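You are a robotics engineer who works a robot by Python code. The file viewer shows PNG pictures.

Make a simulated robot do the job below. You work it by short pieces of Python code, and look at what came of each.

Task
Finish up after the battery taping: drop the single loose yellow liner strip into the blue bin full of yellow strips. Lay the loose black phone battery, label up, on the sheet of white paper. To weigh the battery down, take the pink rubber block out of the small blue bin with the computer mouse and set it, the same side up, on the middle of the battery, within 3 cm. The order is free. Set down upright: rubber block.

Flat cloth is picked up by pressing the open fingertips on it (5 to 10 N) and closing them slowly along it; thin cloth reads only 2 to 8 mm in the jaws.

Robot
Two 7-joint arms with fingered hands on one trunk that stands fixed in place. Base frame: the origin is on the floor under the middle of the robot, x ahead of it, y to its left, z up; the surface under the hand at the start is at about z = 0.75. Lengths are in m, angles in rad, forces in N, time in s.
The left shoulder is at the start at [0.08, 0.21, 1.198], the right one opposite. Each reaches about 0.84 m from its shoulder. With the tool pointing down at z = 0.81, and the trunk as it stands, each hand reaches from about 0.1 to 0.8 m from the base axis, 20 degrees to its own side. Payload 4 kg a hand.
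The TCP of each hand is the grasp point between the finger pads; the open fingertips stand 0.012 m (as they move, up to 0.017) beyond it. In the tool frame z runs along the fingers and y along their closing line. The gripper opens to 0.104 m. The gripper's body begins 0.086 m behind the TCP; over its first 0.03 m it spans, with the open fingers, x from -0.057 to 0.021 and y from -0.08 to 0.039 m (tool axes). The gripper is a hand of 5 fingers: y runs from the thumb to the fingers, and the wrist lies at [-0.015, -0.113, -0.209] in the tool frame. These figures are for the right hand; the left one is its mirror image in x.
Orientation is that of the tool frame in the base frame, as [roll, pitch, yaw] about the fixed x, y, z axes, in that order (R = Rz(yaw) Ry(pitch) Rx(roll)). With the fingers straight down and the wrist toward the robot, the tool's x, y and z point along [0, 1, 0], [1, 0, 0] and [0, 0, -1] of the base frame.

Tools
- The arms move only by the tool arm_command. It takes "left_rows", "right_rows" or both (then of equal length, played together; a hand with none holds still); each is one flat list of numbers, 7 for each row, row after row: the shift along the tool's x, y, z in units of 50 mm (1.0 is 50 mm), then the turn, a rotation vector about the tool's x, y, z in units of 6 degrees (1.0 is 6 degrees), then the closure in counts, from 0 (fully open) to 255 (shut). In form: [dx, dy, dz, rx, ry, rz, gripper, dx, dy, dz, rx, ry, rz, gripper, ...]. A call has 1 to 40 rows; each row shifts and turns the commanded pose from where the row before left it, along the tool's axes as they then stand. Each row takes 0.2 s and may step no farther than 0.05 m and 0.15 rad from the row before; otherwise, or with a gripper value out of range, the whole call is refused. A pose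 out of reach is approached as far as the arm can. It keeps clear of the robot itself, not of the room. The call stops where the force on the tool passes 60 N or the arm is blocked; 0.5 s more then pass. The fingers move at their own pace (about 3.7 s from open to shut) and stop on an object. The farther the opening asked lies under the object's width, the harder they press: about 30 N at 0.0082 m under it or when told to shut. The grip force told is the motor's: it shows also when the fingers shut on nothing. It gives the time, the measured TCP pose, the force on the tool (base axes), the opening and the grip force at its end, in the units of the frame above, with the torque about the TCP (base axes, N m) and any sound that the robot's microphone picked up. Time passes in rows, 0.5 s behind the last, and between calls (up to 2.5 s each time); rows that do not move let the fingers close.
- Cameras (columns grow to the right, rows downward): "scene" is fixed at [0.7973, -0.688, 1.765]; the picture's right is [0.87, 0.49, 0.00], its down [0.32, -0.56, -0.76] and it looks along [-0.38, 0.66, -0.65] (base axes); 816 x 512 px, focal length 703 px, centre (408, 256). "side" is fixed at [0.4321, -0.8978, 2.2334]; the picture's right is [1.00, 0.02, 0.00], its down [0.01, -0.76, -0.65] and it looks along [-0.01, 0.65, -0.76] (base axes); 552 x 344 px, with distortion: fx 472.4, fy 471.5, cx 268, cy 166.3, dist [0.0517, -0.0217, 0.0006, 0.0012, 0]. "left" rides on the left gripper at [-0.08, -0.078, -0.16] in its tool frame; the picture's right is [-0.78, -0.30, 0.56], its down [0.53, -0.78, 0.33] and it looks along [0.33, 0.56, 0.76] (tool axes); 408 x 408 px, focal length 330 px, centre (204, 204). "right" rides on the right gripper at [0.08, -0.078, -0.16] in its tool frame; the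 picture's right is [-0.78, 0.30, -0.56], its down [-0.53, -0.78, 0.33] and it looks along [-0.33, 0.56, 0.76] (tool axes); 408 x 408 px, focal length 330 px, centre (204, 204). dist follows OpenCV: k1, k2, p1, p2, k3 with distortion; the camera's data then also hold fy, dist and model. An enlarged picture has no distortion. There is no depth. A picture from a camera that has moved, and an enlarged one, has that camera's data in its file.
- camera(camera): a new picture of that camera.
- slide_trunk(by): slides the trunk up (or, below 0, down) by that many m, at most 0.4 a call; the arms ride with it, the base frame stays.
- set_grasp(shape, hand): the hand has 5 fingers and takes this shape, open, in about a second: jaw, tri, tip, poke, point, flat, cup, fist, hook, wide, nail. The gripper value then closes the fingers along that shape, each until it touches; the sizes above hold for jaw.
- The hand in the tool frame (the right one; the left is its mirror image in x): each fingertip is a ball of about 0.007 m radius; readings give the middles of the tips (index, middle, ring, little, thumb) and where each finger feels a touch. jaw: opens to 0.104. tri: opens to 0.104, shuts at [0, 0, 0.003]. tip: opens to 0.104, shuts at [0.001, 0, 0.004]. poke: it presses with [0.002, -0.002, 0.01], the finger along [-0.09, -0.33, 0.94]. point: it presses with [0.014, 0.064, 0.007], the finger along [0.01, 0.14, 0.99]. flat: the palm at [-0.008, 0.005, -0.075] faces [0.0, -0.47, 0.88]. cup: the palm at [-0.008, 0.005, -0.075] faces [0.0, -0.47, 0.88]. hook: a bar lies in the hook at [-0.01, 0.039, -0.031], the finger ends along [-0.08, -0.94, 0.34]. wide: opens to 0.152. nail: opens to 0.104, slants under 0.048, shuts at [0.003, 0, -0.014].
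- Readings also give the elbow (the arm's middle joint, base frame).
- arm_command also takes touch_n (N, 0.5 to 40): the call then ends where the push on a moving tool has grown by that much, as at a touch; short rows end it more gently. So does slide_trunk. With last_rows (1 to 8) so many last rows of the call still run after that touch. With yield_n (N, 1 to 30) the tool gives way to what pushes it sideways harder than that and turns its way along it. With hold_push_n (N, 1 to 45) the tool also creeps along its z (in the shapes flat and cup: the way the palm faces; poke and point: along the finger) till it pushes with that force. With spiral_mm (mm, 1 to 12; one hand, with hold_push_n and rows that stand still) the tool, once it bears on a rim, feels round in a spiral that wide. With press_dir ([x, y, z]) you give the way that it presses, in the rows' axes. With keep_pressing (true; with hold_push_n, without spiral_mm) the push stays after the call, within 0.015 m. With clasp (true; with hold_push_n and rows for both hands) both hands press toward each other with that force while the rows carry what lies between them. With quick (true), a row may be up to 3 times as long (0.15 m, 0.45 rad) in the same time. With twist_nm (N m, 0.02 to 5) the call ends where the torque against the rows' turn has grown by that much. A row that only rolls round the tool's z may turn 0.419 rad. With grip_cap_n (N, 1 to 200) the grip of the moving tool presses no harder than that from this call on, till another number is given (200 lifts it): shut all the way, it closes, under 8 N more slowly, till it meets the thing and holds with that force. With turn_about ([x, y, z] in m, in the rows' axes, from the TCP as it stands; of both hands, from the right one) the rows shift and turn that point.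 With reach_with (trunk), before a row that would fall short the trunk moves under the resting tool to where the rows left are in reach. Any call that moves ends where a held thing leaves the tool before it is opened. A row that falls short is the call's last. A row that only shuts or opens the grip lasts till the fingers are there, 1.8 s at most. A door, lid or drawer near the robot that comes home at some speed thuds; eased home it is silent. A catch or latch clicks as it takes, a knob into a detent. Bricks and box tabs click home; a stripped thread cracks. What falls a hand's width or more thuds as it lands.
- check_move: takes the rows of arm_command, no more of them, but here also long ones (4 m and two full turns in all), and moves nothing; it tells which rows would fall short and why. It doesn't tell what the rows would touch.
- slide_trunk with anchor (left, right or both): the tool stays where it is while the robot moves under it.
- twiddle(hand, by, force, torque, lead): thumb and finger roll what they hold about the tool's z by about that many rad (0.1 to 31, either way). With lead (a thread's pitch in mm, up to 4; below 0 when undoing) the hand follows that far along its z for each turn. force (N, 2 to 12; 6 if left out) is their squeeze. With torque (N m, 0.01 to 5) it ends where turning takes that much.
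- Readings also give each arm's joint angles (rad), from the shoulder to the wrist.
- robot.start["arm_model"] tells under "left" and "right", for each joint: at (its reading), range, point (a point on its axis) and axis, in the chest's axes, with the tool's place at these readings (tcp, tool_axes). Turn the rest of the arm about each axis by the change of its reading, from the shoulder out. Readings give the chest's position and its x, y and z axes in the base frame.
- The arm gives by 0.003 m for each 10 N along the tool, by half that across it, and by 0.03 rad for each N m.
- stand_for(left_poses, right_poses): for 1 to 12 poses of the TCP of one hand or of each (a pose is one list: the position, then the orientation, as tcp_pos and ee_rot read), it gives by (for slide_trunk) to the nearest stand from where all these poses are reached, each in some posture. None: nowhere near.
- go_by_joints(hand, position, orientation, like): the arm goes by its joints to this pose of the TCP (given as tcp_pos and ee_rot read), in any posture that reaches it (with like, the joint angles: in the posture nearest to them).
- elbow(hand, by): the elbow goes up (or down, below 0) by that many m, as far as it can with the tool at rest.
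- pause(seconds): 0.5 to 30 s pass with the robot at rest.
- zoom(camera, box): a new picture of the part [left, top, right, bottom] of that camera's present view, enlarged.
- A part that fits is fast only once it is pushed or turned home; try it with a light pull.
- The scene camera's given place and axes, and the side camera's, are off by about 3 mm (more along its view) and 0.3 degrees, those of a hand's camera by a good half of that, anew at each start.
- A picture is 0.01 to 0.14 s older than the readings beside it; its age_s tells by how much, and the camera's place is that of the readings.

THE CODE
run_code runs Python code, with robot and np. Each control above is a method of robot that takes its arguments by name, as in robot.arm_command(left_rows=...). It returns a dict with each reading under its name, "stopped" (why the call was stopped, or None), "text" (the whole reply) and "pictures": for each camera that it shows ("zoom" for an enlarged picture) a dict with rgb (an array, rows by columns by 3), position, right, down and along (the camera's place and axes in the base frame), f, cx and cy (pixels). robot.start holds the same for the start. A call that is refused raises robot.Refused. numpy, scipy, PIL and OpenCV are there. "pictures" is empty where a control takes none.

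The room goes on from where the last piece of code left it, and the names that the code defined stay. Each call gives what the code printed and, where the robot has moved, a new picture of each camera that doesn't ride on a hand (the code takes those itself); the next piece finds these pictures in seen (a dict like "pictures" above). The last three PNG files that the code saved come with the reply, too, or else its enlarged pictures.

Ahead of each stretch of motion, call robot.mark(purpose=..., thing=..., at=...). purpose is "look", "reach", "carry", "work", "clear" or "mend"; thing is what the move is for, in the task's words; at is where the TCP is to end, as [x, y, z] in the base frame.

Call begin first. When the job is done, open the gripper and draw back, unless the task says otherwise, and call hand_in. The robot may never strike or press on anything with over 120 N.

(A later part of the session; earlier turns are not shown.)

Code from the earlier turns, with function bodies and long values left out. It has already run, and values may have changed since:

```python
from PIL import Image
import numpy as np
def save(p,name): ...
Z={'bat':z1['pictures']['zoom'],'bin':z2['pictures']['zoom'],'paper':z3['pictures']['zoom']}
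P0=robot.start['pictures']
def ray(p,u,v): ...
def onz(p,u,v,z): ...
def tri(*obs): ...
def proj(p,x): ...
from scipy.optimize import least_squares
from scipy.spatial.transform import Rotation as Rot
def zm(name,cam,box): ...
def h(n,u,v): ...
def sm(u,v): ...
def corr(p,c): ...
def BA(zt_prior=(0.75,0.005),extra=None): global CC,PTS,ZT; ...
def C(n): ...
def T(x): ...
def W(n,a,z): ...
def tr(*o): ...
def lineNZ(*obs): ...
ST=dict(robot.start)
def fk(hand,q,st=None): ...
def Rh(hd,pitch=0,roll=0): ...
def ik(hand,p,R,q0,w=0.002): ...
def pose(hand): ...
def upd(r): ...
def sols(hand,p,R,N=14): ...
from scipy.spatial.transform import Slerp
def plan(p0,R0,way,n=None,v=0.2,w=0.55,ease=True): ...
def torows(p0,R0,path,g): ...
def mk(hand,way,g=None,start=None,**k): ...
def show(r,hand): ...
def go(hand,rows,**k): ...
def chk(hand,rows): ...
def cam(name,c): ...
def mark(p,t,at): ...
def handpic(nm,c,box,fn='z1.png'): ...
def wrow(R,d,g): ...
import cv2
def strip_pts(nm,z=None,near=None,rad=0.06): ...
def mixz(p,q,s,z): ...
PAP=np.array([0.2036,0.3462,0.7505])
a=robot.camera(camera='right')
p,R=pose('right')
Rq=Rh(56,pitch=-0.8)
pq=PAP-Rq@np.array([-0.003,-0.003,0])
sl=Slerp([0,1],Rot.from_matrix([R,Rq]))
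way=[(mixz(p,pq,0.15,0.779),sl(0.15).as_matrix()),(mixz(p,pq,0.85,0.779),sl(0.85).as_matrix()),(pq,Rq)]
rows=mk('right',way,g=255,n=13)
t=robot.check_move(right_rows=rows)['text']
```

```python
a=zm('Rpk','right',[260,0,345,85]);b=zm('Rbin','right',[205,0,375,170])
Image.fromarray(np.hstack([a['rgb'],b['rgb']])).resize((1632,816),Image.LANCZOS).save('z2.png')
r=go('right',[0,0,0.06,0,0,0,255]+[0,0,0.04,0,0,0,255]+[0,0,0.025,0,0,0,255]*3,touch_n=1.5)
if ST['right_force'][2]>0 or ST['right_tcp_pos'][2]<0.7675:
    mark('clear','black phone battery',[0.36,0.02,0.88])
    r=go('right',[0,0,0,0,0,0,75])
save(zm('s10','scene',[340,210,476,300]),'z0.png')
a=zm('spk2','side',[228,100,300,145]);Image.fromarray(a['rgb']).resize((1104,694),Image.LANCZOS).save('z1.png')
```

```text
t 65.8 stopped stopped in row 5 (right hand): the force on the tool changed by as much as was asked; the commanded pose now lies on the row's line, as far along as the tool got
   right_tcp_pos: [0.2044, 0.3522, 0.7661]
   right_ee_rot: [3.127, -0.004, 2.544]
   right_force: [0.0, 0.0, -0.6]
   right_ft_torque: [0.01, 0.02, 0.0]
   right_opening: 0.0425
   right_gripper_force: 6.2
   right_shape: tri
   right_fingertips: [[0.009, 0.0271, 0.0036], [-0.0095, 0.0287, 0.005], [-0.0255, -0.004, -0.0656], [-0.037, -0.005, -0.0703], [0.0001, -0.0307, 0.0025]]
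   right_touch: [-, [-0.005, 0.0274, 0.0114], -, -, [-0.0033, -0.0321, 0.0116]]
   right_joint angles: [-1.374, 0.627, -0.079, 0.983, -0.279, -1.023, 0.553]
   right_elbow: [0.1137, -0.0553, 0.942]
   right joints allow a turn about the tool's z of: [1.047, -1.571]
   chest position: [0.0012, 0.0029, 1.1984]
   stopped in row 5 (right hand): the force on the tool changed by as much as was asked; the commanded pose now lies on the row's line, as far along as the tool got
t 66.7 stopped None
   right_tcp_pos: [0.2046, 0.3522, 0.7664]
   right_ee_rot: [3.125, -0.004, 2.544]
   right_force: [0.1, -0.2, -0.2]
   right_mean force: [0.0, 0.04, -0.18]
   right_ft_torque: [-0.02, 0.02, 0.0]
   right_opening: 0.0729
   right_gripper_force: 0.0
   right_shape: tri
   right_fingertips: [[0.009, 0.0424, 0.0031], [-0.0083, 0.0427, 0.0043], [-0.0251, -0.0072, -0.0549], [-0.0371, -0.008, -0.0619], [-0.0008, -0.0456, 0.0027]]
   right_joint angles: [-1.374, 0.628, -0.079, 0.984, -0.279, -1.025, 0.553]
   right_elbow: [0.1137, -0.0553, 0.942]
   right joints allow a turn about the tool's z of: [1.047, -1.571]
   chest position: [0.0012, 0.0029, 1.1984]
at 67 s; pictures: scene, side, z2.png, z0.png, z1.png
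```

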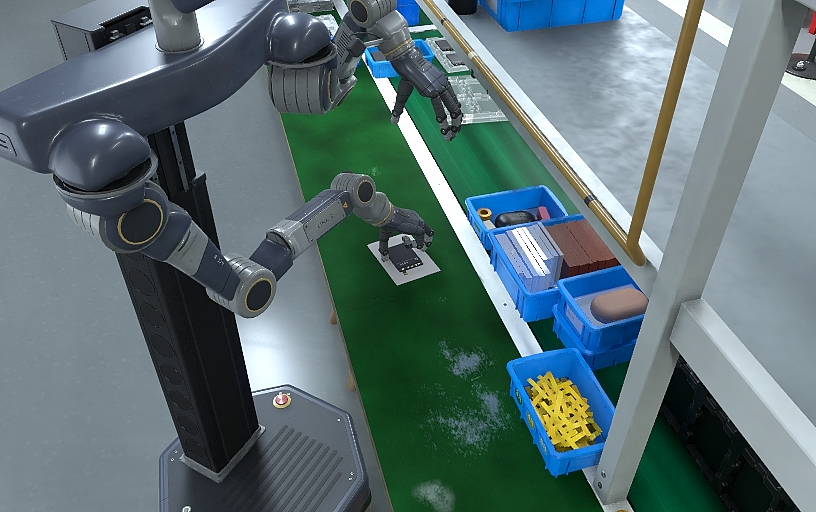

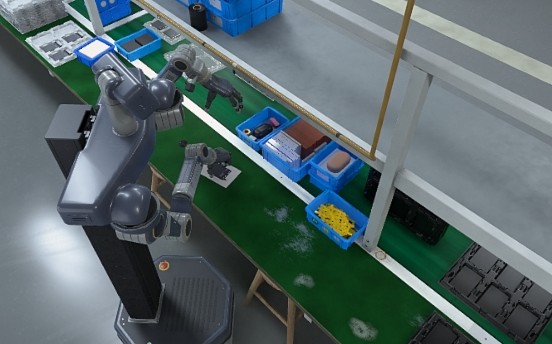

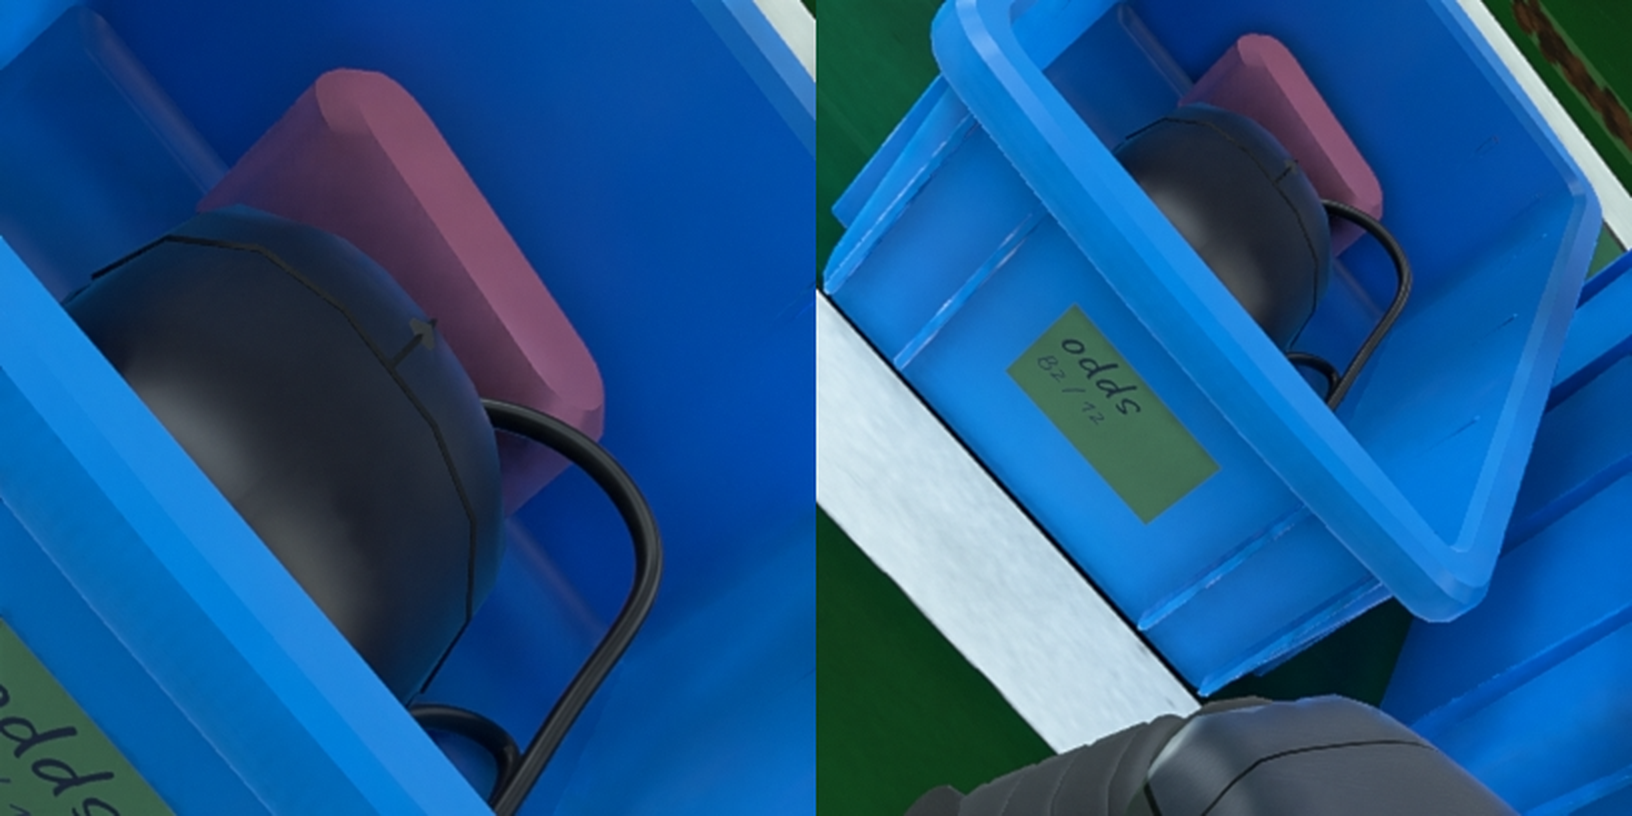

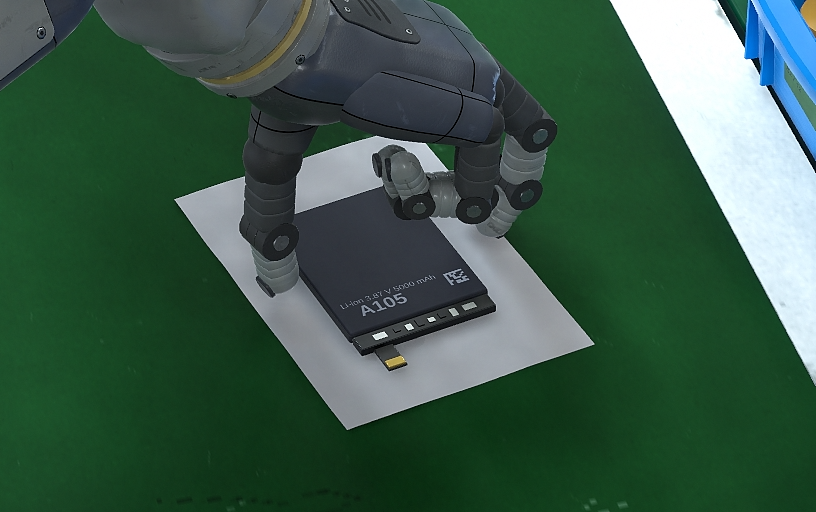

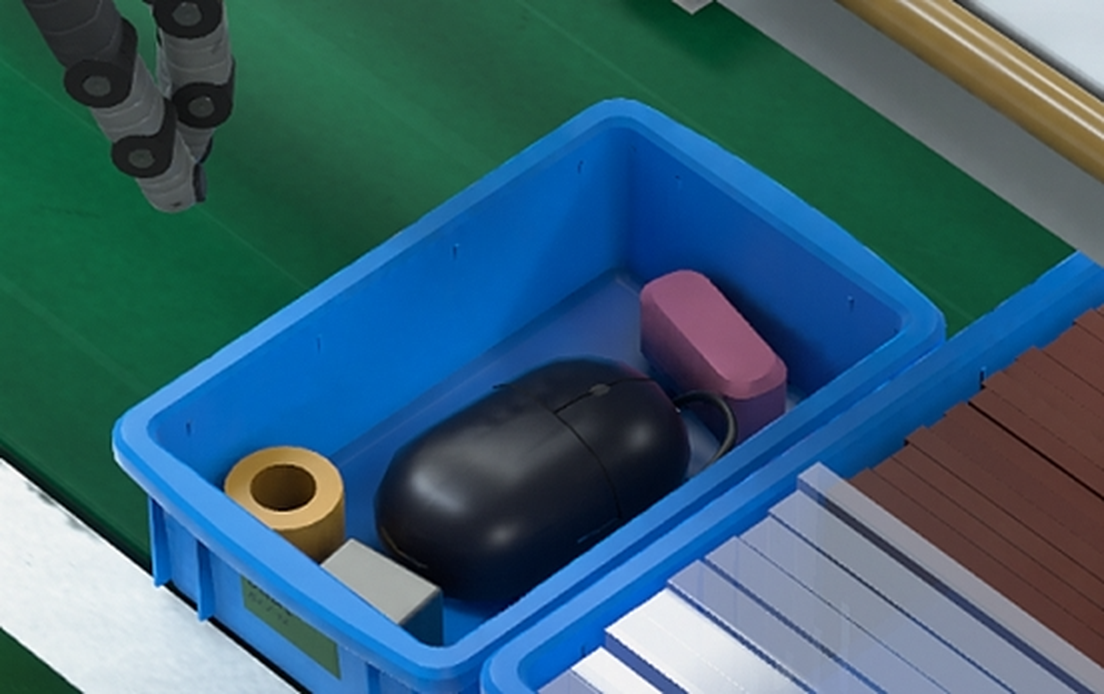

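```python
print('wheel',tr(('pk',156,328),h('spk',314,461),h('Rpk',421,332)))
print('Tjoint',tr(('pk',66,331),h('spk',236,498),h('Rpk',394,364)))
print('inner far-right',tr(('pk',680,340),h('spk',838,345),h('Rbin',1580-816,194),h('lpk',88,90)))
print('inner near-right',tr(h('spk2',440,647),h('Rbin',1458-816,551),h('lpk',620,268)))
print('cable',tr(h('spk',480,470),h('Rpk',540,425)),tr(h('spk',543,525),h('Rpk',648,560)))
def block_pts(x):
    cx,cy,zt,an,L_,W_,H_,rr,ch=x;o=[]
    for dz,ins in((0,ch),(-ch,0),(-H_,0)):
        for sx,sy,a0 in((1,1,0),(-1,1,90),(-1,-1,180),(1,-1,270)):
            for t in np.radians(a0+np.linspace(0,90,5)):
                o.append([sx*(L_/2-rr)+(rr-ins)*np.cos(t),sy*(W_/2-rr)+(rr-ins)*np.sin(t),dz])
    return np.array(o)@Rot.from_euler('z',an).as_matrix().T+[cx,cy,zt]
SIL={'pk':[(296,310),(303,268),(312,240),(330,229),(365,222),(402,226),(425,243),(450,305),(478,375)],
 'spk':[(u/2,v/2) for u,v in [(386,370),(385,305),(398,278),(430,262),(468,253),(497,264),(560,335),(622,403),(639,430),(636,490)]],
 'Rpk':[(u/2,v/2) for u,v in [(215,187),(270,130),(318,82),(345,68),(385,75),(412,100),(500,228),(590,358),(605,395),(601,438),(540,490)]]}
def fitblock(x0):
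    def res(x):
        X=block_pts(x);r=[]
        for nm,pts in SIL.items():
            P=C(nm);uv=np.array([proj(P,q) for q in X]).astype('float32');hull=cv2.convexHull(uv)
            sc=np.linalg.norm(P['position']-X[0])/P['f']
            r+=[cv2.pointPolygonTest(hull,(float(u),float(v)),True)*sc/0.0007 for u,v in pts]
        return np.r_[r,(x[6]-0.034)/0.002,(x[7]-0.008)/0.002,(x[8]-0.003)/0.001]
    s=least_squares(res,x0,diff_step=1e-3,x_scale=[.01,.01,.01,.2,.01,.01,.01,.01,.01]);x=s.x
    print(x,T(x[:3]),np.degrees(x[3]),s.cost);return x
BX=fitblock([0.4275,0.618,0.78,np.radians(123),0.055,0.024,0.034,0.008,0.003])
for nm,u,v in [('spk2',620,125),('spk2',150,428),('spk2',900,325),('spk2',440,647),('spk2',760,215),('spk2',400,248),('spk2',700,480)]: print('rim',T(onz(C(nm),u/2,v/2,0.808)))
for nm,u,v in [('spk',345,262),('Rpk',88,12),('pk',318,226)]: print('floor',T(onz(C(nm),*( (u/2,v/2) if nm!='pk' else (u,v)),0.747)))
```

```text
wheel (array([0.396 , 0.5844, 0.7849]), array([ 0.6932, -0.1332,  0.7849]), [0.0002, 0.0007, 0.0008])
Tjoint (array([0.3837, 0.5733, 0.7869]), array([ 0.6767, -0.1341,  0.7869]), [0.0003, 0.0009, 0.0009])
inner far-right (array([0.4823, 0.589 , 0.8093]), array([ 0.7575, -0.0754,  0.8093]), [0.0028, 0.0014, 0.0023, 0.0017])
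inner near-right (array([0.3562, 0.4588, 0.8097]), array([ 0.5763, -0.0725,  0.8097]), [0.001, 0.0014, 0.0012])
cable (array([0.4232, 0.5848, 0.7819]), array([ 0.7128, -0.1142,  0.7819]), [0.0015, 0.0015]) (array([0.4339, 0.5679, 0.7844]), array([ 0.7084, -0.0948,  0.7844]), [0.0027, 0.0027])
[0.428  0.6151 0.7792 2.1306 0.0559 0.0226 0.034  0.0084 0.0014] [ 0.7376 -0.1323  0.7792] 122.07232855375183 7.055880562815039
rim [ 0.7574 -0.1919  0.808 ]
rim [ 0.5763 -0.1927  0.808 ]
rim [ 0.7568 -0.0769  0.808 ]
rim [ 0.5773 -0.0748  0.808 ]
rim [ 0.76   -0.1366  0.808 ]
rim [ 0.6762 -0.198   0.808 ]
rim [ 0.6728 -0.0718  0.808 ]
floor [ 0.7578 -0.1936  0.747 ]
floor [ 0.775  -0.1878  0.747 ]
floor [ 0.7576 -0.1997  0.747 ]
at 67 s; pictures: none, as the robot has not moved
```

```python
def gam(a,g=0.7): return (255*(a/255.)**g).astype('uint8')
p,R=pose('right')
cam('L1','left');uv=proj(C('L1'),p+[0,0,0.03]);print(uv)
a=zm('k1','right',[130,150,330,400]);b=zm('k2','left',[298,270,408,380])
Image.fromarray(gam(np.hstack([a['rgb'],b['rgb']]))).resize((1632,816),Image.LANCZOS).save('z2.png')
a=zm('k3','scene',[360,200,456,260]);Image.fromarray(gam(a['rgb'])).resize((1632,1024),Image.LANCZOS).save('z0.png')
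a=zm('k4','side',[190,142,250,180]);Image.fromarray(gam(a['rgb'])).resize((1104,694),Image.LANCZOS).save('z1.png')
```

```text
[352.8339 343.9168]
at 67 s; pictures: z2.png, z0.png, z1.png
```

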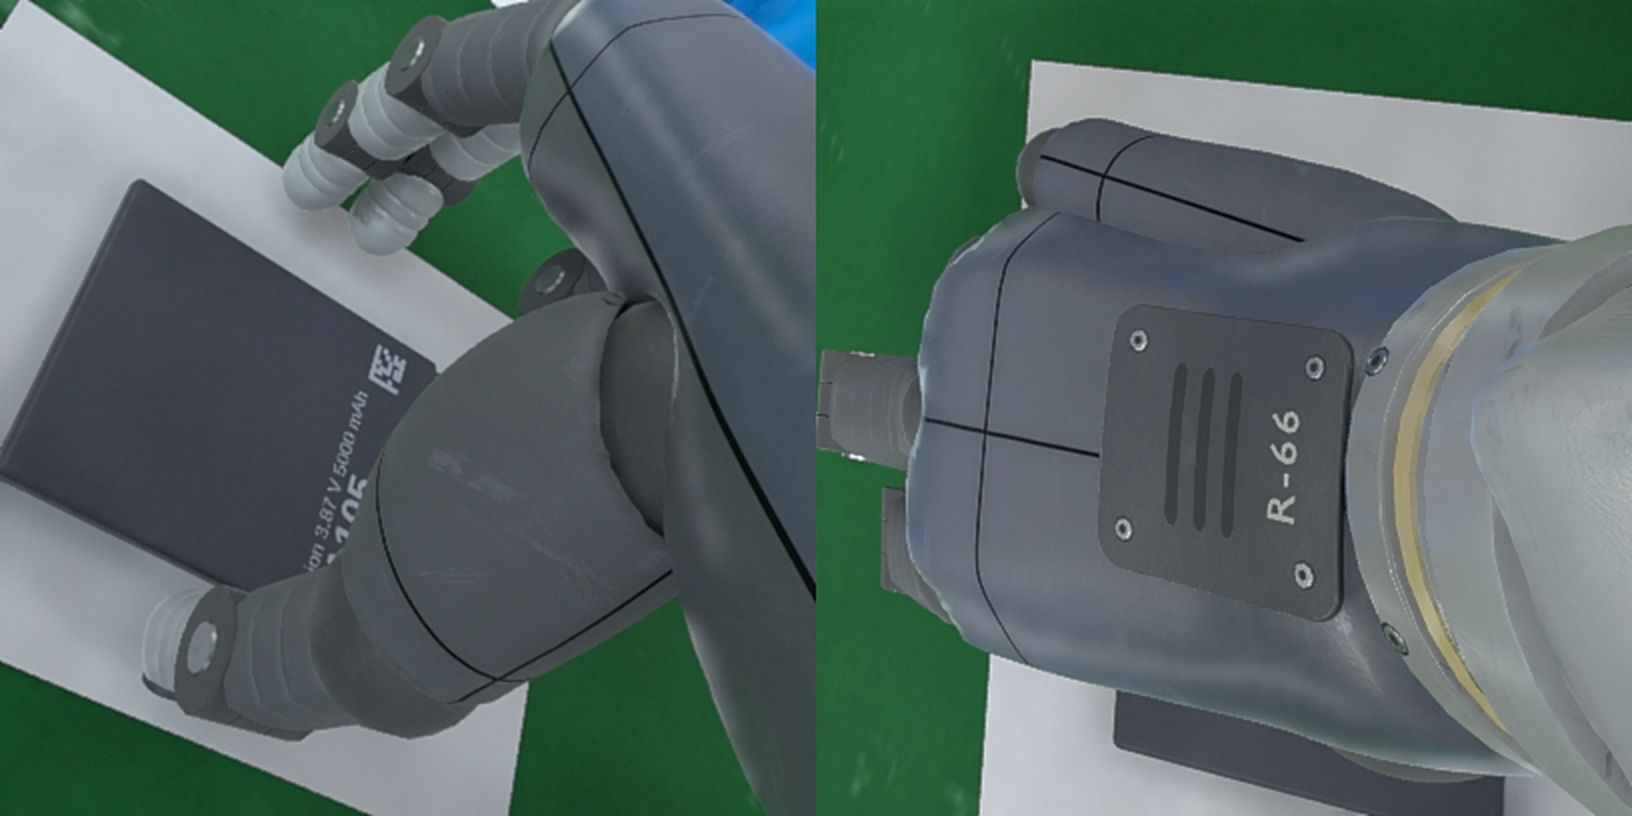

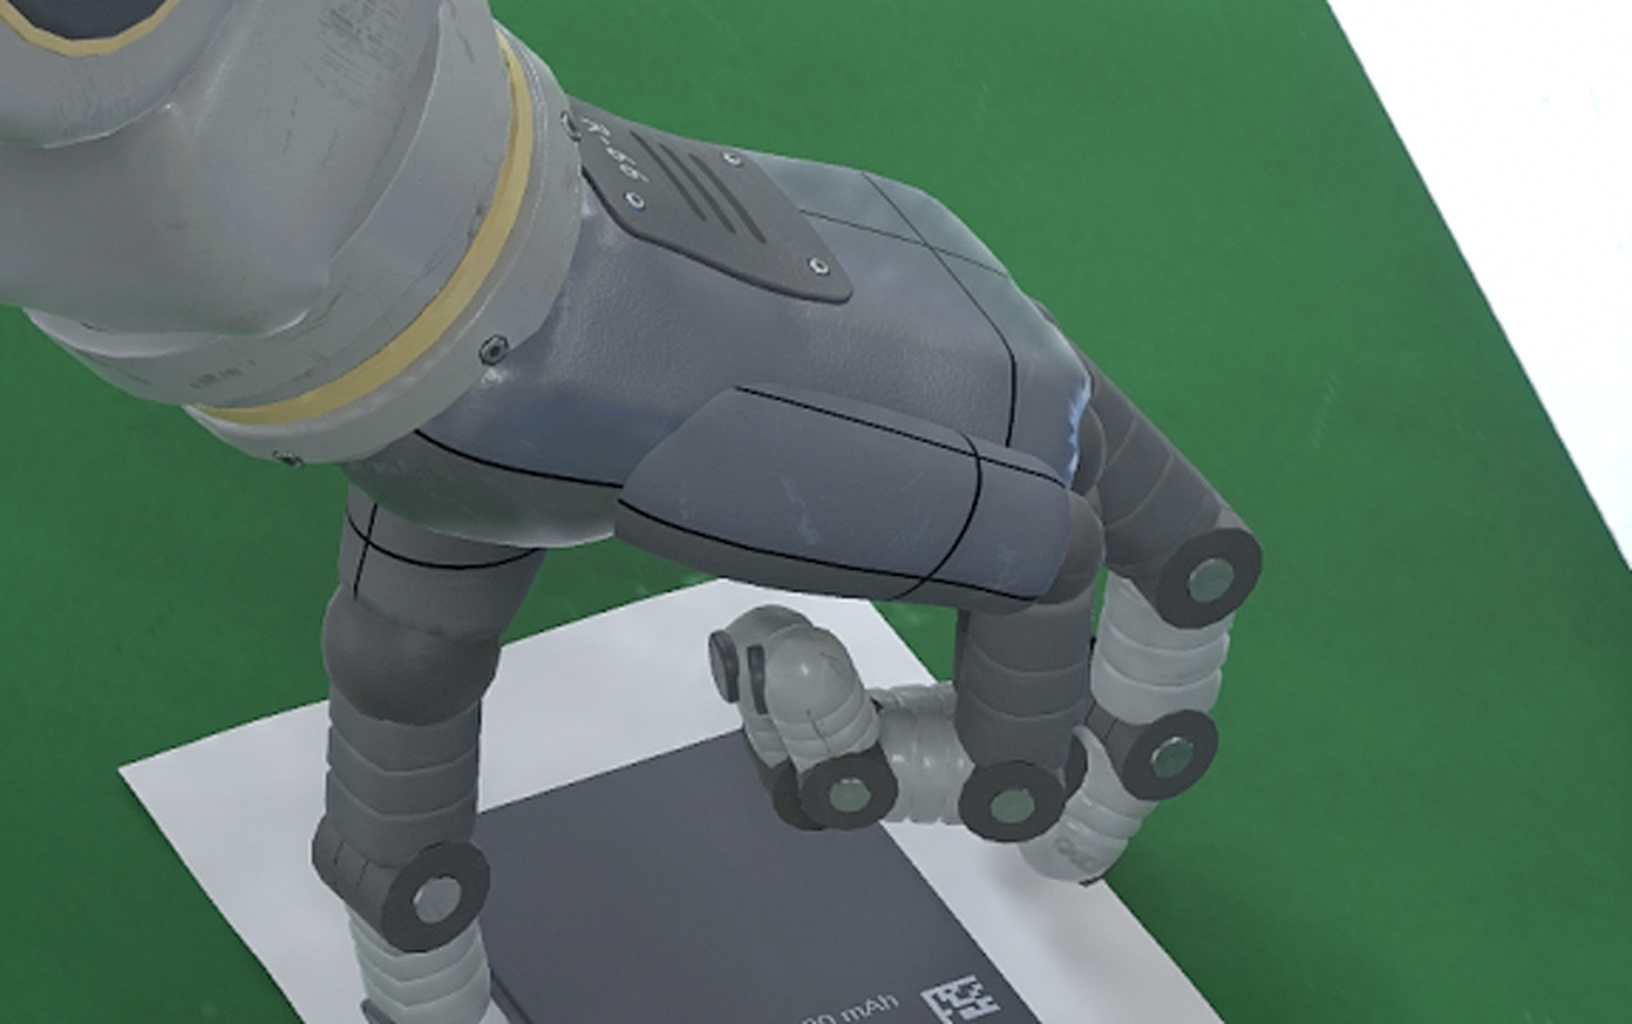

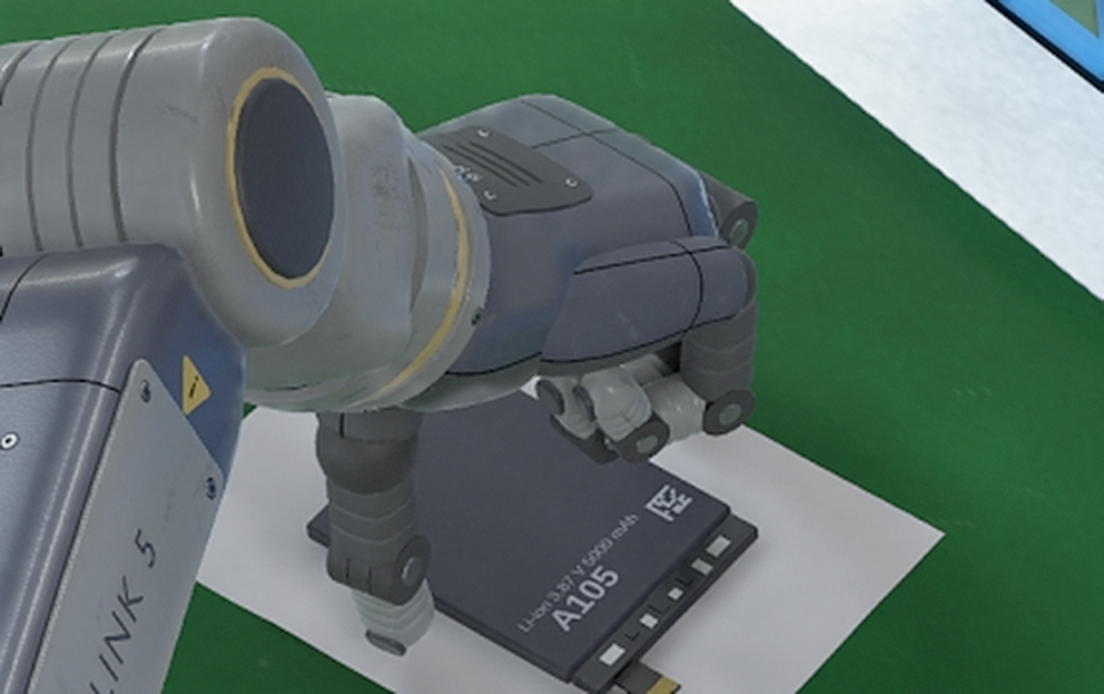

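```python
p,R=pose('right')
def tl(*o): x,_,e=tr(*o);return (x-p)@R,e
print('thumb IP -x pin',tl(h('k3',438,899),h('k4',411,572)))
print('mid PIP -x pin',tl(h('k3',1211,580),h('k4',739,230),h('k2',862-816,353)))
print('little PIP',tl(h('k3',1013,805),h('k4',731,415)),'DIP',tl(h('k3',850,796),h('k4',647,444)))
def onx(nm,u,v,x,p=p,R=R):
    o,d=ray(C(nm),u,v);o=(o-p)@R;d=d@R;return o+d*(x-o[0])/d[0]
def onzt(nm,u,v,z,p=p,R=R):
    o,d=ray(C(nm),u,v);o=(o-p)@R;d=d@R;return o+d*(z-o[2])/d[2]
print('index PIP outer corners',[onzt('k2',(u-816)/2,v/2,-0.032) for u,v in [(883,488),(881,588)]])
print('mid PIP outer corners',[onzt('k2',(u-816)/2,v/2,-0.037) for u,v in [(822,351),(816,448)]])
for x in (0.015,0.017,0.019): print(x,'idx PIP',onx('k1',415/2,55/2,x),'DIP',onx('k1',338/2,110/2,x))
for x in (0.008,0.01,0.012): print(x,'thumb IP',onx('k1',202/2,647/2,x))
# tip shape, full open (R6) and opening .025 (R11)
def posefrom(P):
    Mt=np.array([[-0.78,0.30,-0.56],[-0.53,-0.78,0.33],[-0.33,0.56,0.76]]).T
    M0=np.array([P0['right'][k] for k in('right','down','along')]).T;R0=Rot.from_euler('xyz',robot.start['right_ee_rot']).as_matrix()
    Mt=R0.T@M0;ct=R0.T@(P0['right']['position']-robot.start['right_tcp_pos'])
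    Rr=np.array([P[k] for k in('right','down','along')]).T@Mt.T;return P['position']-Rr@ct,Rr
for nm,pp,dd,th in [('R6',(469,357),(435,379),(321,729)),('R14',(465,373),(420,421),(356,628))]:
    a,b=posefrom(Z[nm])
    print(nm,'PIP',onx(nm,pp[0]/2,pp[1]/2,0.0145,a,b),'DIP',onx(nm,dd[0]/2,dd[1]/2,0.010,a,b),'IP',onx(nm,th[0]/2,th[1]/2,0.010,a,b))
a,b=posefrom(Z['R14'])
print('mid curled',onx('R14',489/2,431/2,-0.002,a,b),onx('R14',466/2,510/2,-0.002,a,b))
```

```text
thumb IP -x pin (array([-0.0073, -0.0489, -0.0184]), [0.0001, 0.0001])
mid PIP -x pin (array([-0.0179,  0.0569, -0.0397]), [0.0007, 0.0007, 0.0008])
little PIP (array([-0.0521,  0.0105, -0.0447]), [0.0, 0.0]) DIP (array([-0.0436, -0.008 , -0.047 ]), [0.0, 0.0])
index PIP outer corners [array([ 0.0028,  0.054 , -0.032 ]), array([ 0.0186,  0.0526, -0.032 ])]
mid PIP outer corners [array([-0.0174,  0.0654, -0.037 ]), array([-0.0014,  0.0646, -0.037 ])]
0.015 idx PIP [ 0.015   0.0446 -0.0366] DIP [ 0.015   0.0435 -0.0139]
0.017 idx PIP [ 0.017   0.0407 -0.0405] DIP [ 0.017   0.0396 -0.0186]
0.019 idx PIP [ 0.019   0.0367 -0.0445] DIP [ 0.019   0.0356 -0.0233]
0.008 thumb IP [ 0.008  -0.0523 -0.0213]
0.01 thumb IP [ 0.01   -0.0531 -0.0253]
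0.012 thumb IP [ 0.012  -0.0538 -0.0294]
R6 PIP [ 0.0145  0.0351 -0.0399] DIP [ 0.01    0.0428 -0.0151] IP [ 0.01   -0.0579 -0.0209]
R14 PIP [ 0.0145  0.029  -0.0406] DIP [ 0.01    0.0267 -0.0152] IP [ 0.01   -0.0358 -0.0207]
mid curled [-0.002   0.0239 -0.0332] [-0.002  -0.0009 -0.0329]
at 67 s; pictures: none, as the robot has not moved
```

```python
print('beam lower edge',lineNZ(('bin',700,212),('sbin',438,130),h('lsh',452,0),h('lsh',135,700)))
print('next bin corner',tr(('bin',240,315),h('spk2',492,660),h('lpk',678,132)))
print('next bin rim',[T(onz(C('bin'),u,v,0.843)) for u,v in [(240,306),(705,224)]])
print('clip',tr(('lh',588,250),h('srail',261,274)),tr(('lh',637,310),h('srail',319,314)))
RB=Rh(123,pitch=4,roll=-13)
print('wrist dir',T(RB@np.array([0.015,-0.113,-0.209])),T(RB@[0,0,-1]))
PCL=np.array([0,-0.001,0.0035])
pB=np.array([BX[0],BX[1],BX[2]-0.0115])-RB@PCL;print(pB)
BC=onz(C('s10'),*np.mean([(287,217),(410,178),(496,304),(356,347)],axis=0),0.7555)
print('batt',BC,[onz(C('k1'),u/2,v/2,0.7555) for u,v in [(137,180),(436,363),(0,476)]])
pl,Rl=pose('left')
sl=Slerp([0,1],Rot.from_matrix([Rl,RB]))
wayL=[(W(0.455,-0.10,0.95),sl(0.35).as_matrix()),(W(0.53,-0.13,0.865),sl(0.68).as_matrix()),(W(0.66,-0.135,0.845),sl(0.92).as_matrix()),(pB+[0,0,0.06],RB)]
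chk('left',mk('left',wayL+[(pB,RB)],n=30))
for hd in (123,100,80,146):
    Rput=Rh(hd,pitch=4,roll=-13)
    chk('left',mk('left',wayL+[(pB,RB),(pB+[0,0,0.075],RB),(W(0.5,-0.12,0.845),Rput),(np.array([0.204,0.349,0.78]),Rput)],n=40,ease=False))
sols('left',pB,RB)
```

```text
beam lower edge (array([0.5474, 1.1412]), array([0.]))
next bin corner (array([0.3701, 0.429 , 0.8323]), array([ 0.5651, -0.0416,  0.8323]), [0.0012, 0.0033, 0.0032])
next bin rim [array([ 0.5619, -0.0332,  0.843 ]), array([ 0.7723, -0.0328,  0.843 ])]
clip (array([0.277 , 0.4986, 1.1424]), array([ 0.5485, -0.1567,  1.1424]), [0.0002, 0.0002]) (array([0.3358, 0.4358, 1.1467]), array([ 0.5456, -0.0707,  1.1467]), [0.0007, 0.0007])
wrist dir [-0.0823  0.0828  0.2075] [-0.205  -0.1149  0.972 ]
[0.4267 0.6157 0.771 ]
batt [0.2067 0.3471 0.7555] [array([0.1865, 0.3916, 0.7555]), array([0.2493, 0.3511, 0.7555]), array([0.1548, 0.342 , 0.7555])]
30 left hand would fall short: row 7, 8, 9, 10, 11, 12, 13, 14, 15, 16, 17, 18, 19, 20, 21, 22, 23, 24, 25, 26 (row 7: the arm would meet the robot's body; short by 0.004 m and 0.017 rad; another posture of the arm reaches the last pose; with reach_with the robot looks for a place from which the rows are in reach)
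left fingertips at the last pose, as now bent (base frame): [[0.401, 0.666, 0.767], [0.387, 0.658, 0.762], [0.372, 0.65, 0.762], [0.357, 0.638, 0.778], [0.458, 0.564, 0.775]]
40 left hand would fall short: row 5, 6, 7, 8, 9, 10, 11, 12, 13, 14, 15, 16, 17, 18, 19, 20, 21, 22, 23, 24, 25, 28 (row 5: the arm would meet the robot's body; short by 0.017 m and 0.087 rad; the last pose is in reach with the trunk moved by 0.15 m; with reach_with the robot looks for a place from which the rows are in reach)
left fingertips at the last pose, as now bent (base frame): [[0.178, 0.4, 0.776], [0.164, 0.392, 0.771], [0.149, 0.384, 0.771], [0.134, 0.372, 0.786], [0.235, 0.298, 0.784]]
40 left hand would fall short: row 5, 6, 7, 8, 9, 10, 11, 12, 13, 14, 15, 16, 17, 18, 19, 20, 21, 22, 23, 24, 25, 28, 37 (row 5: the arm would meet the robot's body; short by 0.017 m and 0.087 rad; the last pose is in reach with the trunk moved by 0.15 m; with reach_with the robot looks for a place from which the rows are in reach)
left fingertips at the last pose, as now bent (base frame): [[0.201, 0.406, 0.776], [0.185, 0.404, 0.771], [0.167, 0.402, 0.771], [0.149, 0.397, 0.786], [0.213, 0.289, 0.784]]
40 left hand would fall short: row 4, 5, 6, 7, 8, 9, 10, 11, 12, 13, 14, 15, 16, 17, 18, 19, 20, 21, 22, 23, 24, 35, 36, 37 (row 4: the arm would meet the robot's body; short by 0.004 m and 0.017 rad; the last pose is in reach with the trunk moved by 0.15 m; with reach_with the robot looks for a place from which the rows are in reach)
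left fingertips at the last pose, as now bent (base frame): [[0.22, 0.403, 0.776], [0.204, 0.407, 0.771], [0.187, 0.411, 0.771], [0.168, 0.413, 0.786], [0.192, 0.289, 0.784]]
40 left hand would fall short: row 5, 6, 7, 8, 9, 10, 11, 12, 13, 14, 15, 16, 17, 18, 19, 20, 21, 22, 23, 24, 25, 28, 29 (row 5: the arm would meet the robot's body; short by 0.017 m and 0.087 rad; the last pose is in reach with the trunk moved by -0.15 m; with reach_with the robot looks for a place from which the rows are in reach)
left fingertips at the last pose, as now bent (base frame): [[0.16, 0.386, 0.776], [0.15, 0.373, 0.771], [0.139, 0.359, 0.771], [0.13, 0.343, 0.786], [0.252, 0.314, 0.784]]
   0 [-1.87 -1.01  1.64  1.04  0.42 -1.41  2.14] [0.13 0.46 1.04] 0.0
   1 [ 1.    1.54 -2.57  1.03 -1.73  0.93 -0.61] [0.23 0.47 1.21] 0.0
   2 [ 0.11  1.04  1.57  1.03 -1.56 -0.84  1.24] [0.34 0.22 1.05] 1.0
   3 [ 0.12  0.94  1.38  1.03 -1.39 -0.95  1.25] [0.32 0.22 1.02] 1.0
   5 [ 0.12  1.17  1.79  1.03  1.34  0.71 -1.88] [0.36 0.23 1.08] 0.78
   6 [ 1.07  1.48 -2.4   1.03 -1.89  1.03 -0.64] [0.21 0.48 1.19] 0.17
   7 [ 1.24  0.88 -1.26  1.03  0.22 -1.45  2.02] [0.13 0.43 1.  ] 0.56
   9 [ 0.14  1.21  1.85  1.03 -1.88 -0.68  1.27] [0.36 0.23 1.1 ] 0.71
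   10 [ 1.16  1.39 -2.18  1.03 -2.09  1.14 -0.7 ] [0.18 0.49 1.15] 0.38
   11 [ 0.62  0.6   0.14  1.03 -0.63 -1.35  1.52] [0.21 0.3  0.94] 0.66
   12 [ 0.32  1.5   2.43  1.03  0.22  0.44 -1.38] [0.37 0.29 1.19] 0.14
   13 [ 0.18  1.32  2.05  1.03  0.98  0.57 -1.78] [0.37 0.25 1.13] 0.52
at 67 s; pictures: scene, side
```

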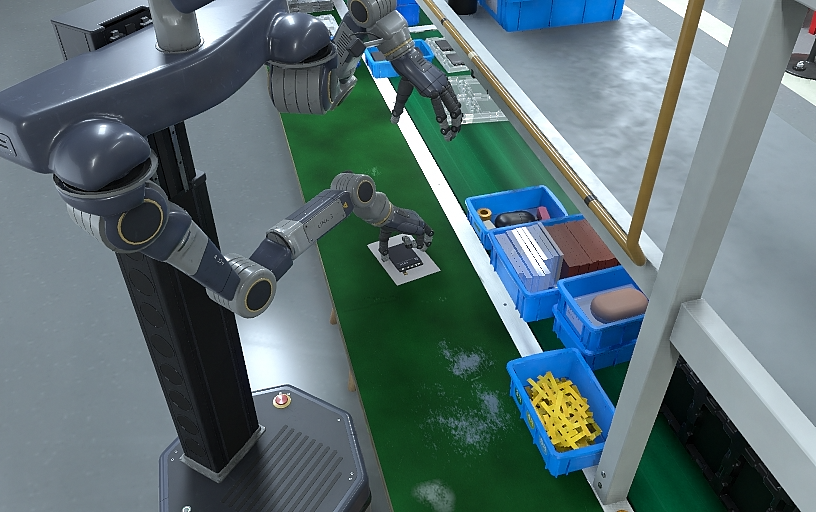

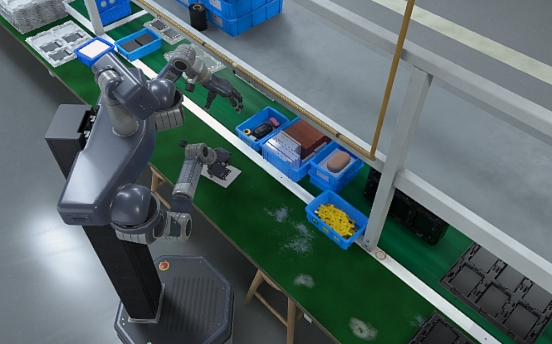

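```python
p,R=pose('right')
park=np.array([0.38,-0.03,0.87]);Rk=Rh(30)
sl2=Slerp([0,1],Rot.from_matrix([R,Rk]))
rows=mk('right',[(mixz(p,park,0.0,0.792),R),(mixz(p,park,0.25,0.83),sl2(0.25).as_matrix()),(park,Rk)],g=75,n=13)
t=robot.check_move(right_rows=rows)['text'];print(t)
if t.startswith('every'):
    mark('clear','black phone battery',park)
    r=go('right',rows)
chk('left',mk('left',wayL+[(pB,RB)],n=30))
for hd in (123,100,80,146):
    Rput=Rh(hd,pitch=4,roll=-13)
    chk('left',mk('left',wayL+[(pB,RB),(pB+[0,0,0.075],RB),(W(0.5,-0.12,0.845),Rput),(np.array([0.204,0.349,0.78]),Rput)],n=40,ease=False))
save(zm('s11','scene',[350,220,460,290]),'z0.png')
a=zm('si11','side',[190,150,250,190]);Image.fromarray(a['rgb']).resize((1104,694),Image.LANCZOS).save('z1.png')
```

```text
every row is in reach
right fingertips at the last pose, as now bent (base frame): [[0.414, -0.002, 0.866], [0.423, -0.016, 0.866], [0.388, -0.056, 0.925], [0.393, -0.067, 0.932], [0.343, -0.054, 0.867]]
Traceback (most recent call last):
  File "code42", line 9, in <module>
    r=go('right',rows)
  File "code10", line 28, in go
    r=upd(robot.arm_command(**{hand+'_rows':rows},**k));G[hand]=rows[-1];show(r,hand);return r
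          ~~~~~~~~~~~~~~~~~^^^^^^^^^^^^^^^^^^^^^^^^^^^
Refused: row 4 steps farther than a row can; nothing moved
at 67 s; pictures: scene, side
```

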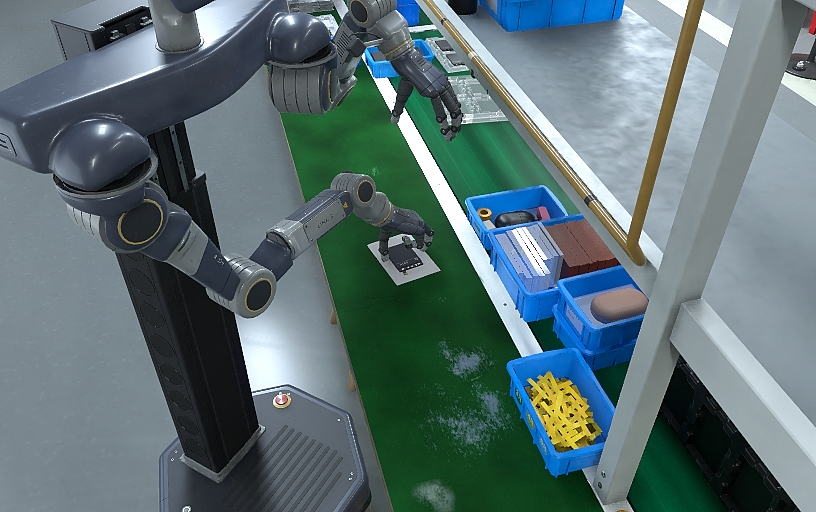

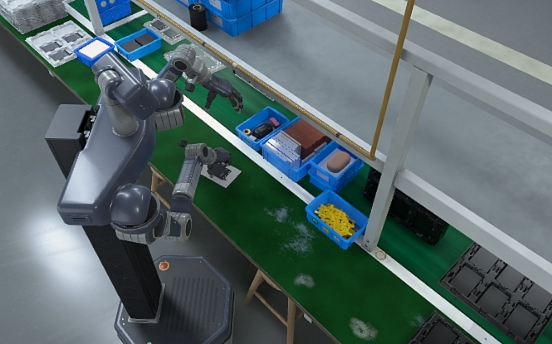

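```python
rows=mk('right',[(mixz(p,park,0.0,0.792),R),(mixz(p,park,0.25,0.83),sl2(0.25).as_matrix()),(park,Rk)],g=[75]*4+[0]*11,n=15)
mark('clear','black phone battery',park)
r=go('right',rows)
pl,Rl=pose('left')
chk('left',mk('left',wayL+[(pB,RB)],n=30))
for hd in (123,100,80,146):
    Rput=Rh(hd,pitch=4,roll=-13)
    chk('left',mk('left',wayL+[(pB,RB),(pB+[0,0,0.075],RB),(W(0.5,-0.12,0.845),Rput),(np.array([0.204,0.349,0.78]),Rput)],n=40,ease=False))
save(zm('s11','scene',[350,220,460,290]),'z0.png')
a=zm('si11','side',[190,150,250,190]);Image.fromarray(a['rgb']).resize((1104,694),Image.LANCZOS).save('z1.png')
```

```text
t 70.0 stopped None
   right_tcp_pos: [0.3811, -0.0302, 0.8706]
   right_ee_rot: [-3.137, -0.004, 2.103]
   right_force: [0.0, -0.4, -0.1]
   right_ft_torque: [0.02, 0.02, -0.02]
   right_opening: 0.0972
   right_gripper_force: 0.2
   right_shape: tri
   right_fingertips: [[0.0084, 0.059, 0.0029], [-0.0082, 0.0594, 0.0038], [-0.0251, -0.0072, -0.0549], [-0.0371, -0.008, -0.0619], [-0.0002, -0.0596, 0.0012]]
   right_joint angles: [-0.75, 0.065, 0.291, 2.098, 0.033, -1.517, -0.068]
   right_elbow: [0.0799, -0.2056, 0.8933]
   right joints allow a turn about the tool's z of: [3.665, -1.222]
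   chest position: [0.0007, 0.0009, 1.1977]
30 left hand would fall short: row 8, 9, 10, 11, 12, 13, 14, 15, 16, 17, 18, 19, 20, 21, 22, 23, 24, 25, 26 (row 8: the arm would meet the robot's body; short by 0.019 m and 0.105 rad; another posture of the arm reaches the last pose; with reach_with the robot looks for a place from which the rows are in reach)
left fingertips at the last pose, as now bent (base frame): [[0.401, 0.666, 0.767], [0.387, 0.658, 0.762], [0.372, 0.65, 0.762], [0.357, 0.638, 0.778], [0.458, 0.564, 0.775]]
40 left hand would fall short: row 5, 6, 7, 8, 9, 10, 11, 12, 13, 14, 15, 16, 17, 18, 19, 20, 21, 22, 23, 24, 25, 28 (row 5: the arm would meet the robot's body; short by 0.015 m and 0.07 rad; another posture of the arm reaches the last pose; with reach_with the robot looks for a place from which the rows are in reach)
left fingertips at the last pose, as now bent (base frame): [[0.178, 0.4, 0.776], [0.164, 0.392, 0.771], [0.149, 0.384, 0.771], [0.134, 0.372, 0.786], [0.235, 0.298, 0.784]]
40 left hand would fall short: row 5, 6, 7, 8, 9, 10, 11, 12, 13, 14, 15, 16, 17, 18, 19, 20, 21, 22, 23, 24, 25, 28, 38 (row 5: the arm would meet the robot's body; short by 0.015 m and 0.07 rad; another posture of the arm reaches the last pose; with reach_with the robot looks for a place from which the rows are in reach)
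left fingertips at the last pose, as now bent (base frame): [[0.201, 0.406, 0.776], [0.184, 0.404, 0.771], [0.167, 0.402, 0.771], [0.149, 0.397, 0.786], [0.213, 0.289, 0.784]]
40 left hand would fall short: row 5, 6, 7, 8, 9, 10, 11, 12, 13, 14, 15, 16, 17, 18, 19, 20, 21, 22, 23, 24, 28, 36, 37 (row 5: the arm would meet the robot's body; short by 0.017 m and 0.087 rad; another posture of the arm reaches the last pose; with reach_with the robot looks for a place from which the rows are in reach)
left fingertips at the last pose, as now bent (base frame): [[0.22, 0.403, 0.776], [0.204, 0.407, 0.771], [0.187, 0.411, 0.771], [0.168, 0.413, 0.786], [0.192, 0.289, 0.784]]
40 left hand would fall short: row 5, 6, 7, 8, 9, 10, 11, 12, 13, 14, 15, 16, 17, 18, 19, 20, 21, 22, 23, 24, 25, 28, 29 (row 5: the arm would meet the robot's body; short by 0.015 m and 0.07 rad; another posture of the arm reaches the last pose; with reach_with the robot looks for a place from which the rows are in reach)
left fingertips at the last pose, as now bent (base frame): [[0.16, 0.386, 0.776], [0.15, 0.373, 0.771], [0.139, 0.359, 0.771], [0.13, 0.343, 0.786], [0.252, 0.314, 0.784]]
at 72 s; pictures: scene, side, z0.png, z1.png
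```

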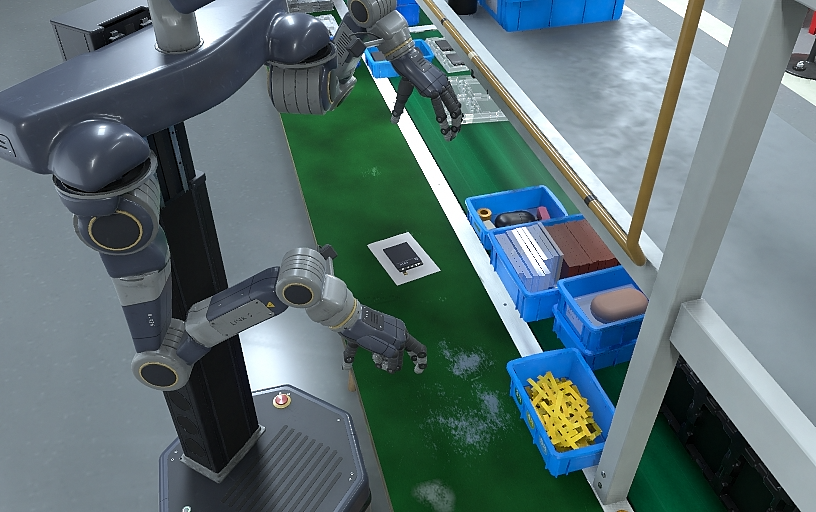

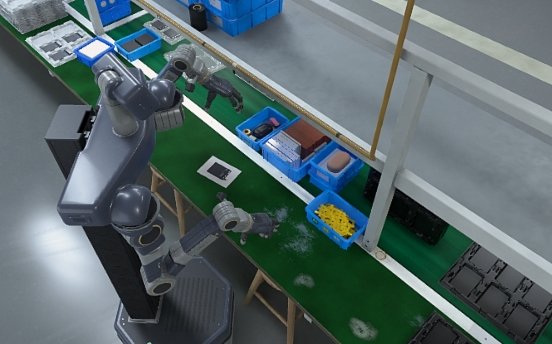

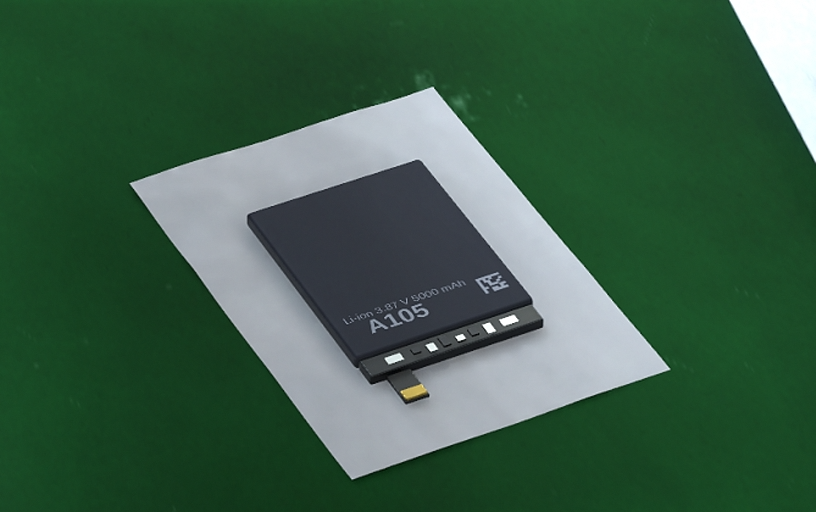

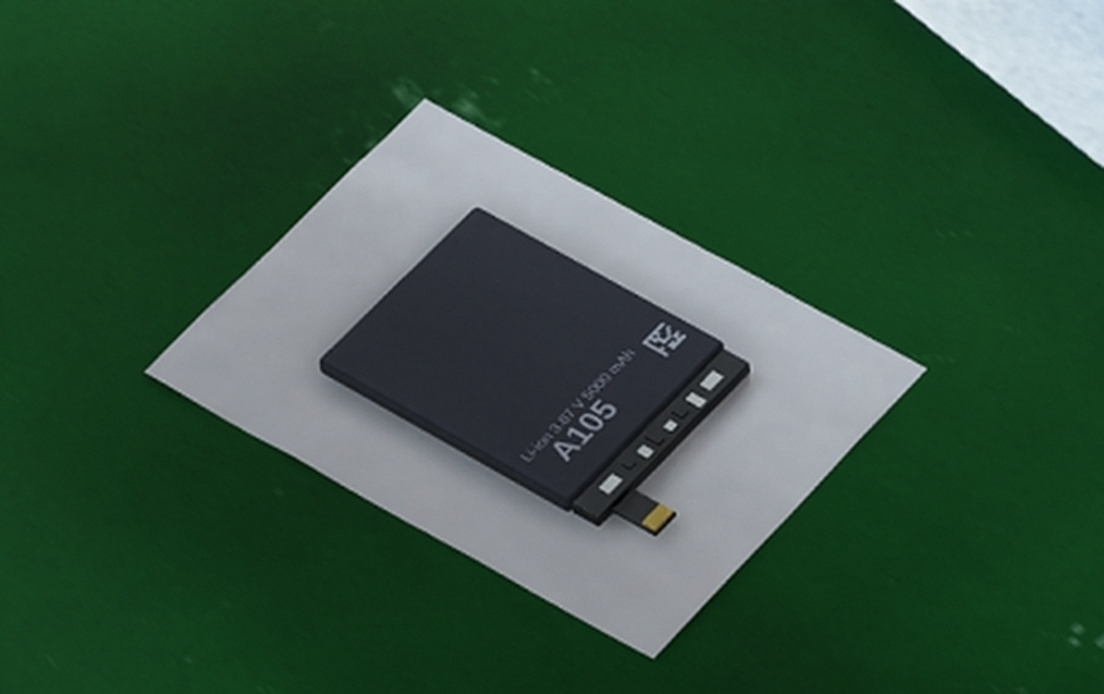

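```python
bc=np.array([onz(C('s11'),*a,0.7555) for a in [(247,212),(418,159),(543,319),(370,375)]]);BC=bc.mean(0);print(bc,BC)
SPH=[([0.015,-0.113,-0.209],0.062),([0.015,-0.07,-0.15],0.05),([0.015,-0.03,-0.11],0.042),([0.015,0.01,-0.085],0.042),([-0.085,-0.085,-0.17],0.03)]
def shelf_clear(path):
    m=9
    for q,Q in path:
        for c,rr in SPH:
            x=T(q+Q@np.array(c))
            m=min(m,np.hypot(max(0,0.547-x[0]),max(0,1.14-x[2]))-rr,np.hypot(0.538-x[0],1.187-x[2])-0.012-rr)
    return m
def short(t): return t.split('\n')[0][:230]
def RL(hd,s): return Rh(hd,pitch=4*s,roll=-13*s)
pre=pB+[0,0,0.055]
cands={
'a':[(W(0.48,-0.10,0.93),RL(15,0)),(W(0.56,-0.135,0.86),RL(50,0)),(W(0.68,-0.135,0.84),RL(100,0.6)),(pre,RB)],
'b':[(W(0.50,-0.12,0.93),RL(30,0)),(W(0.58,-0.14,0.855),RL(65,0.1)),(W(0.69,-0.135,0.84),RL(105,0.7)),(pre,RB)],
'c':[(W(0.50,-0.13,0.92),RL(42,0)),(W(0.58,-0.15,0.85),RL(75,0.1)),(W(0.69,-0.14,0.838),RL(108,0.7)),(pre,RB)],
}
for k,wy in cands.items():
    path=plan(pl,Rl,wy);rows=torows(pl,Rl,path+[(pB,RB)],0)
    print(k,len(path),round(shelf_clear(path),3),short(robot.check_move(left_rows=rows)['text']))
```

```text
[[0.153  0.3447 0.7555]
 [0.186  0.3928 0.7555]
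 [0.2559 0.345  0.7555]
 [0.2234 0.2977 0.7555]] [0.2046 0.345  0.7555]
a 28 0.025 every row is in reach
b 26 0.025 every row is in reach
c 26 0.027 every row is in reach
at 75 s; pictures: scene, side
```

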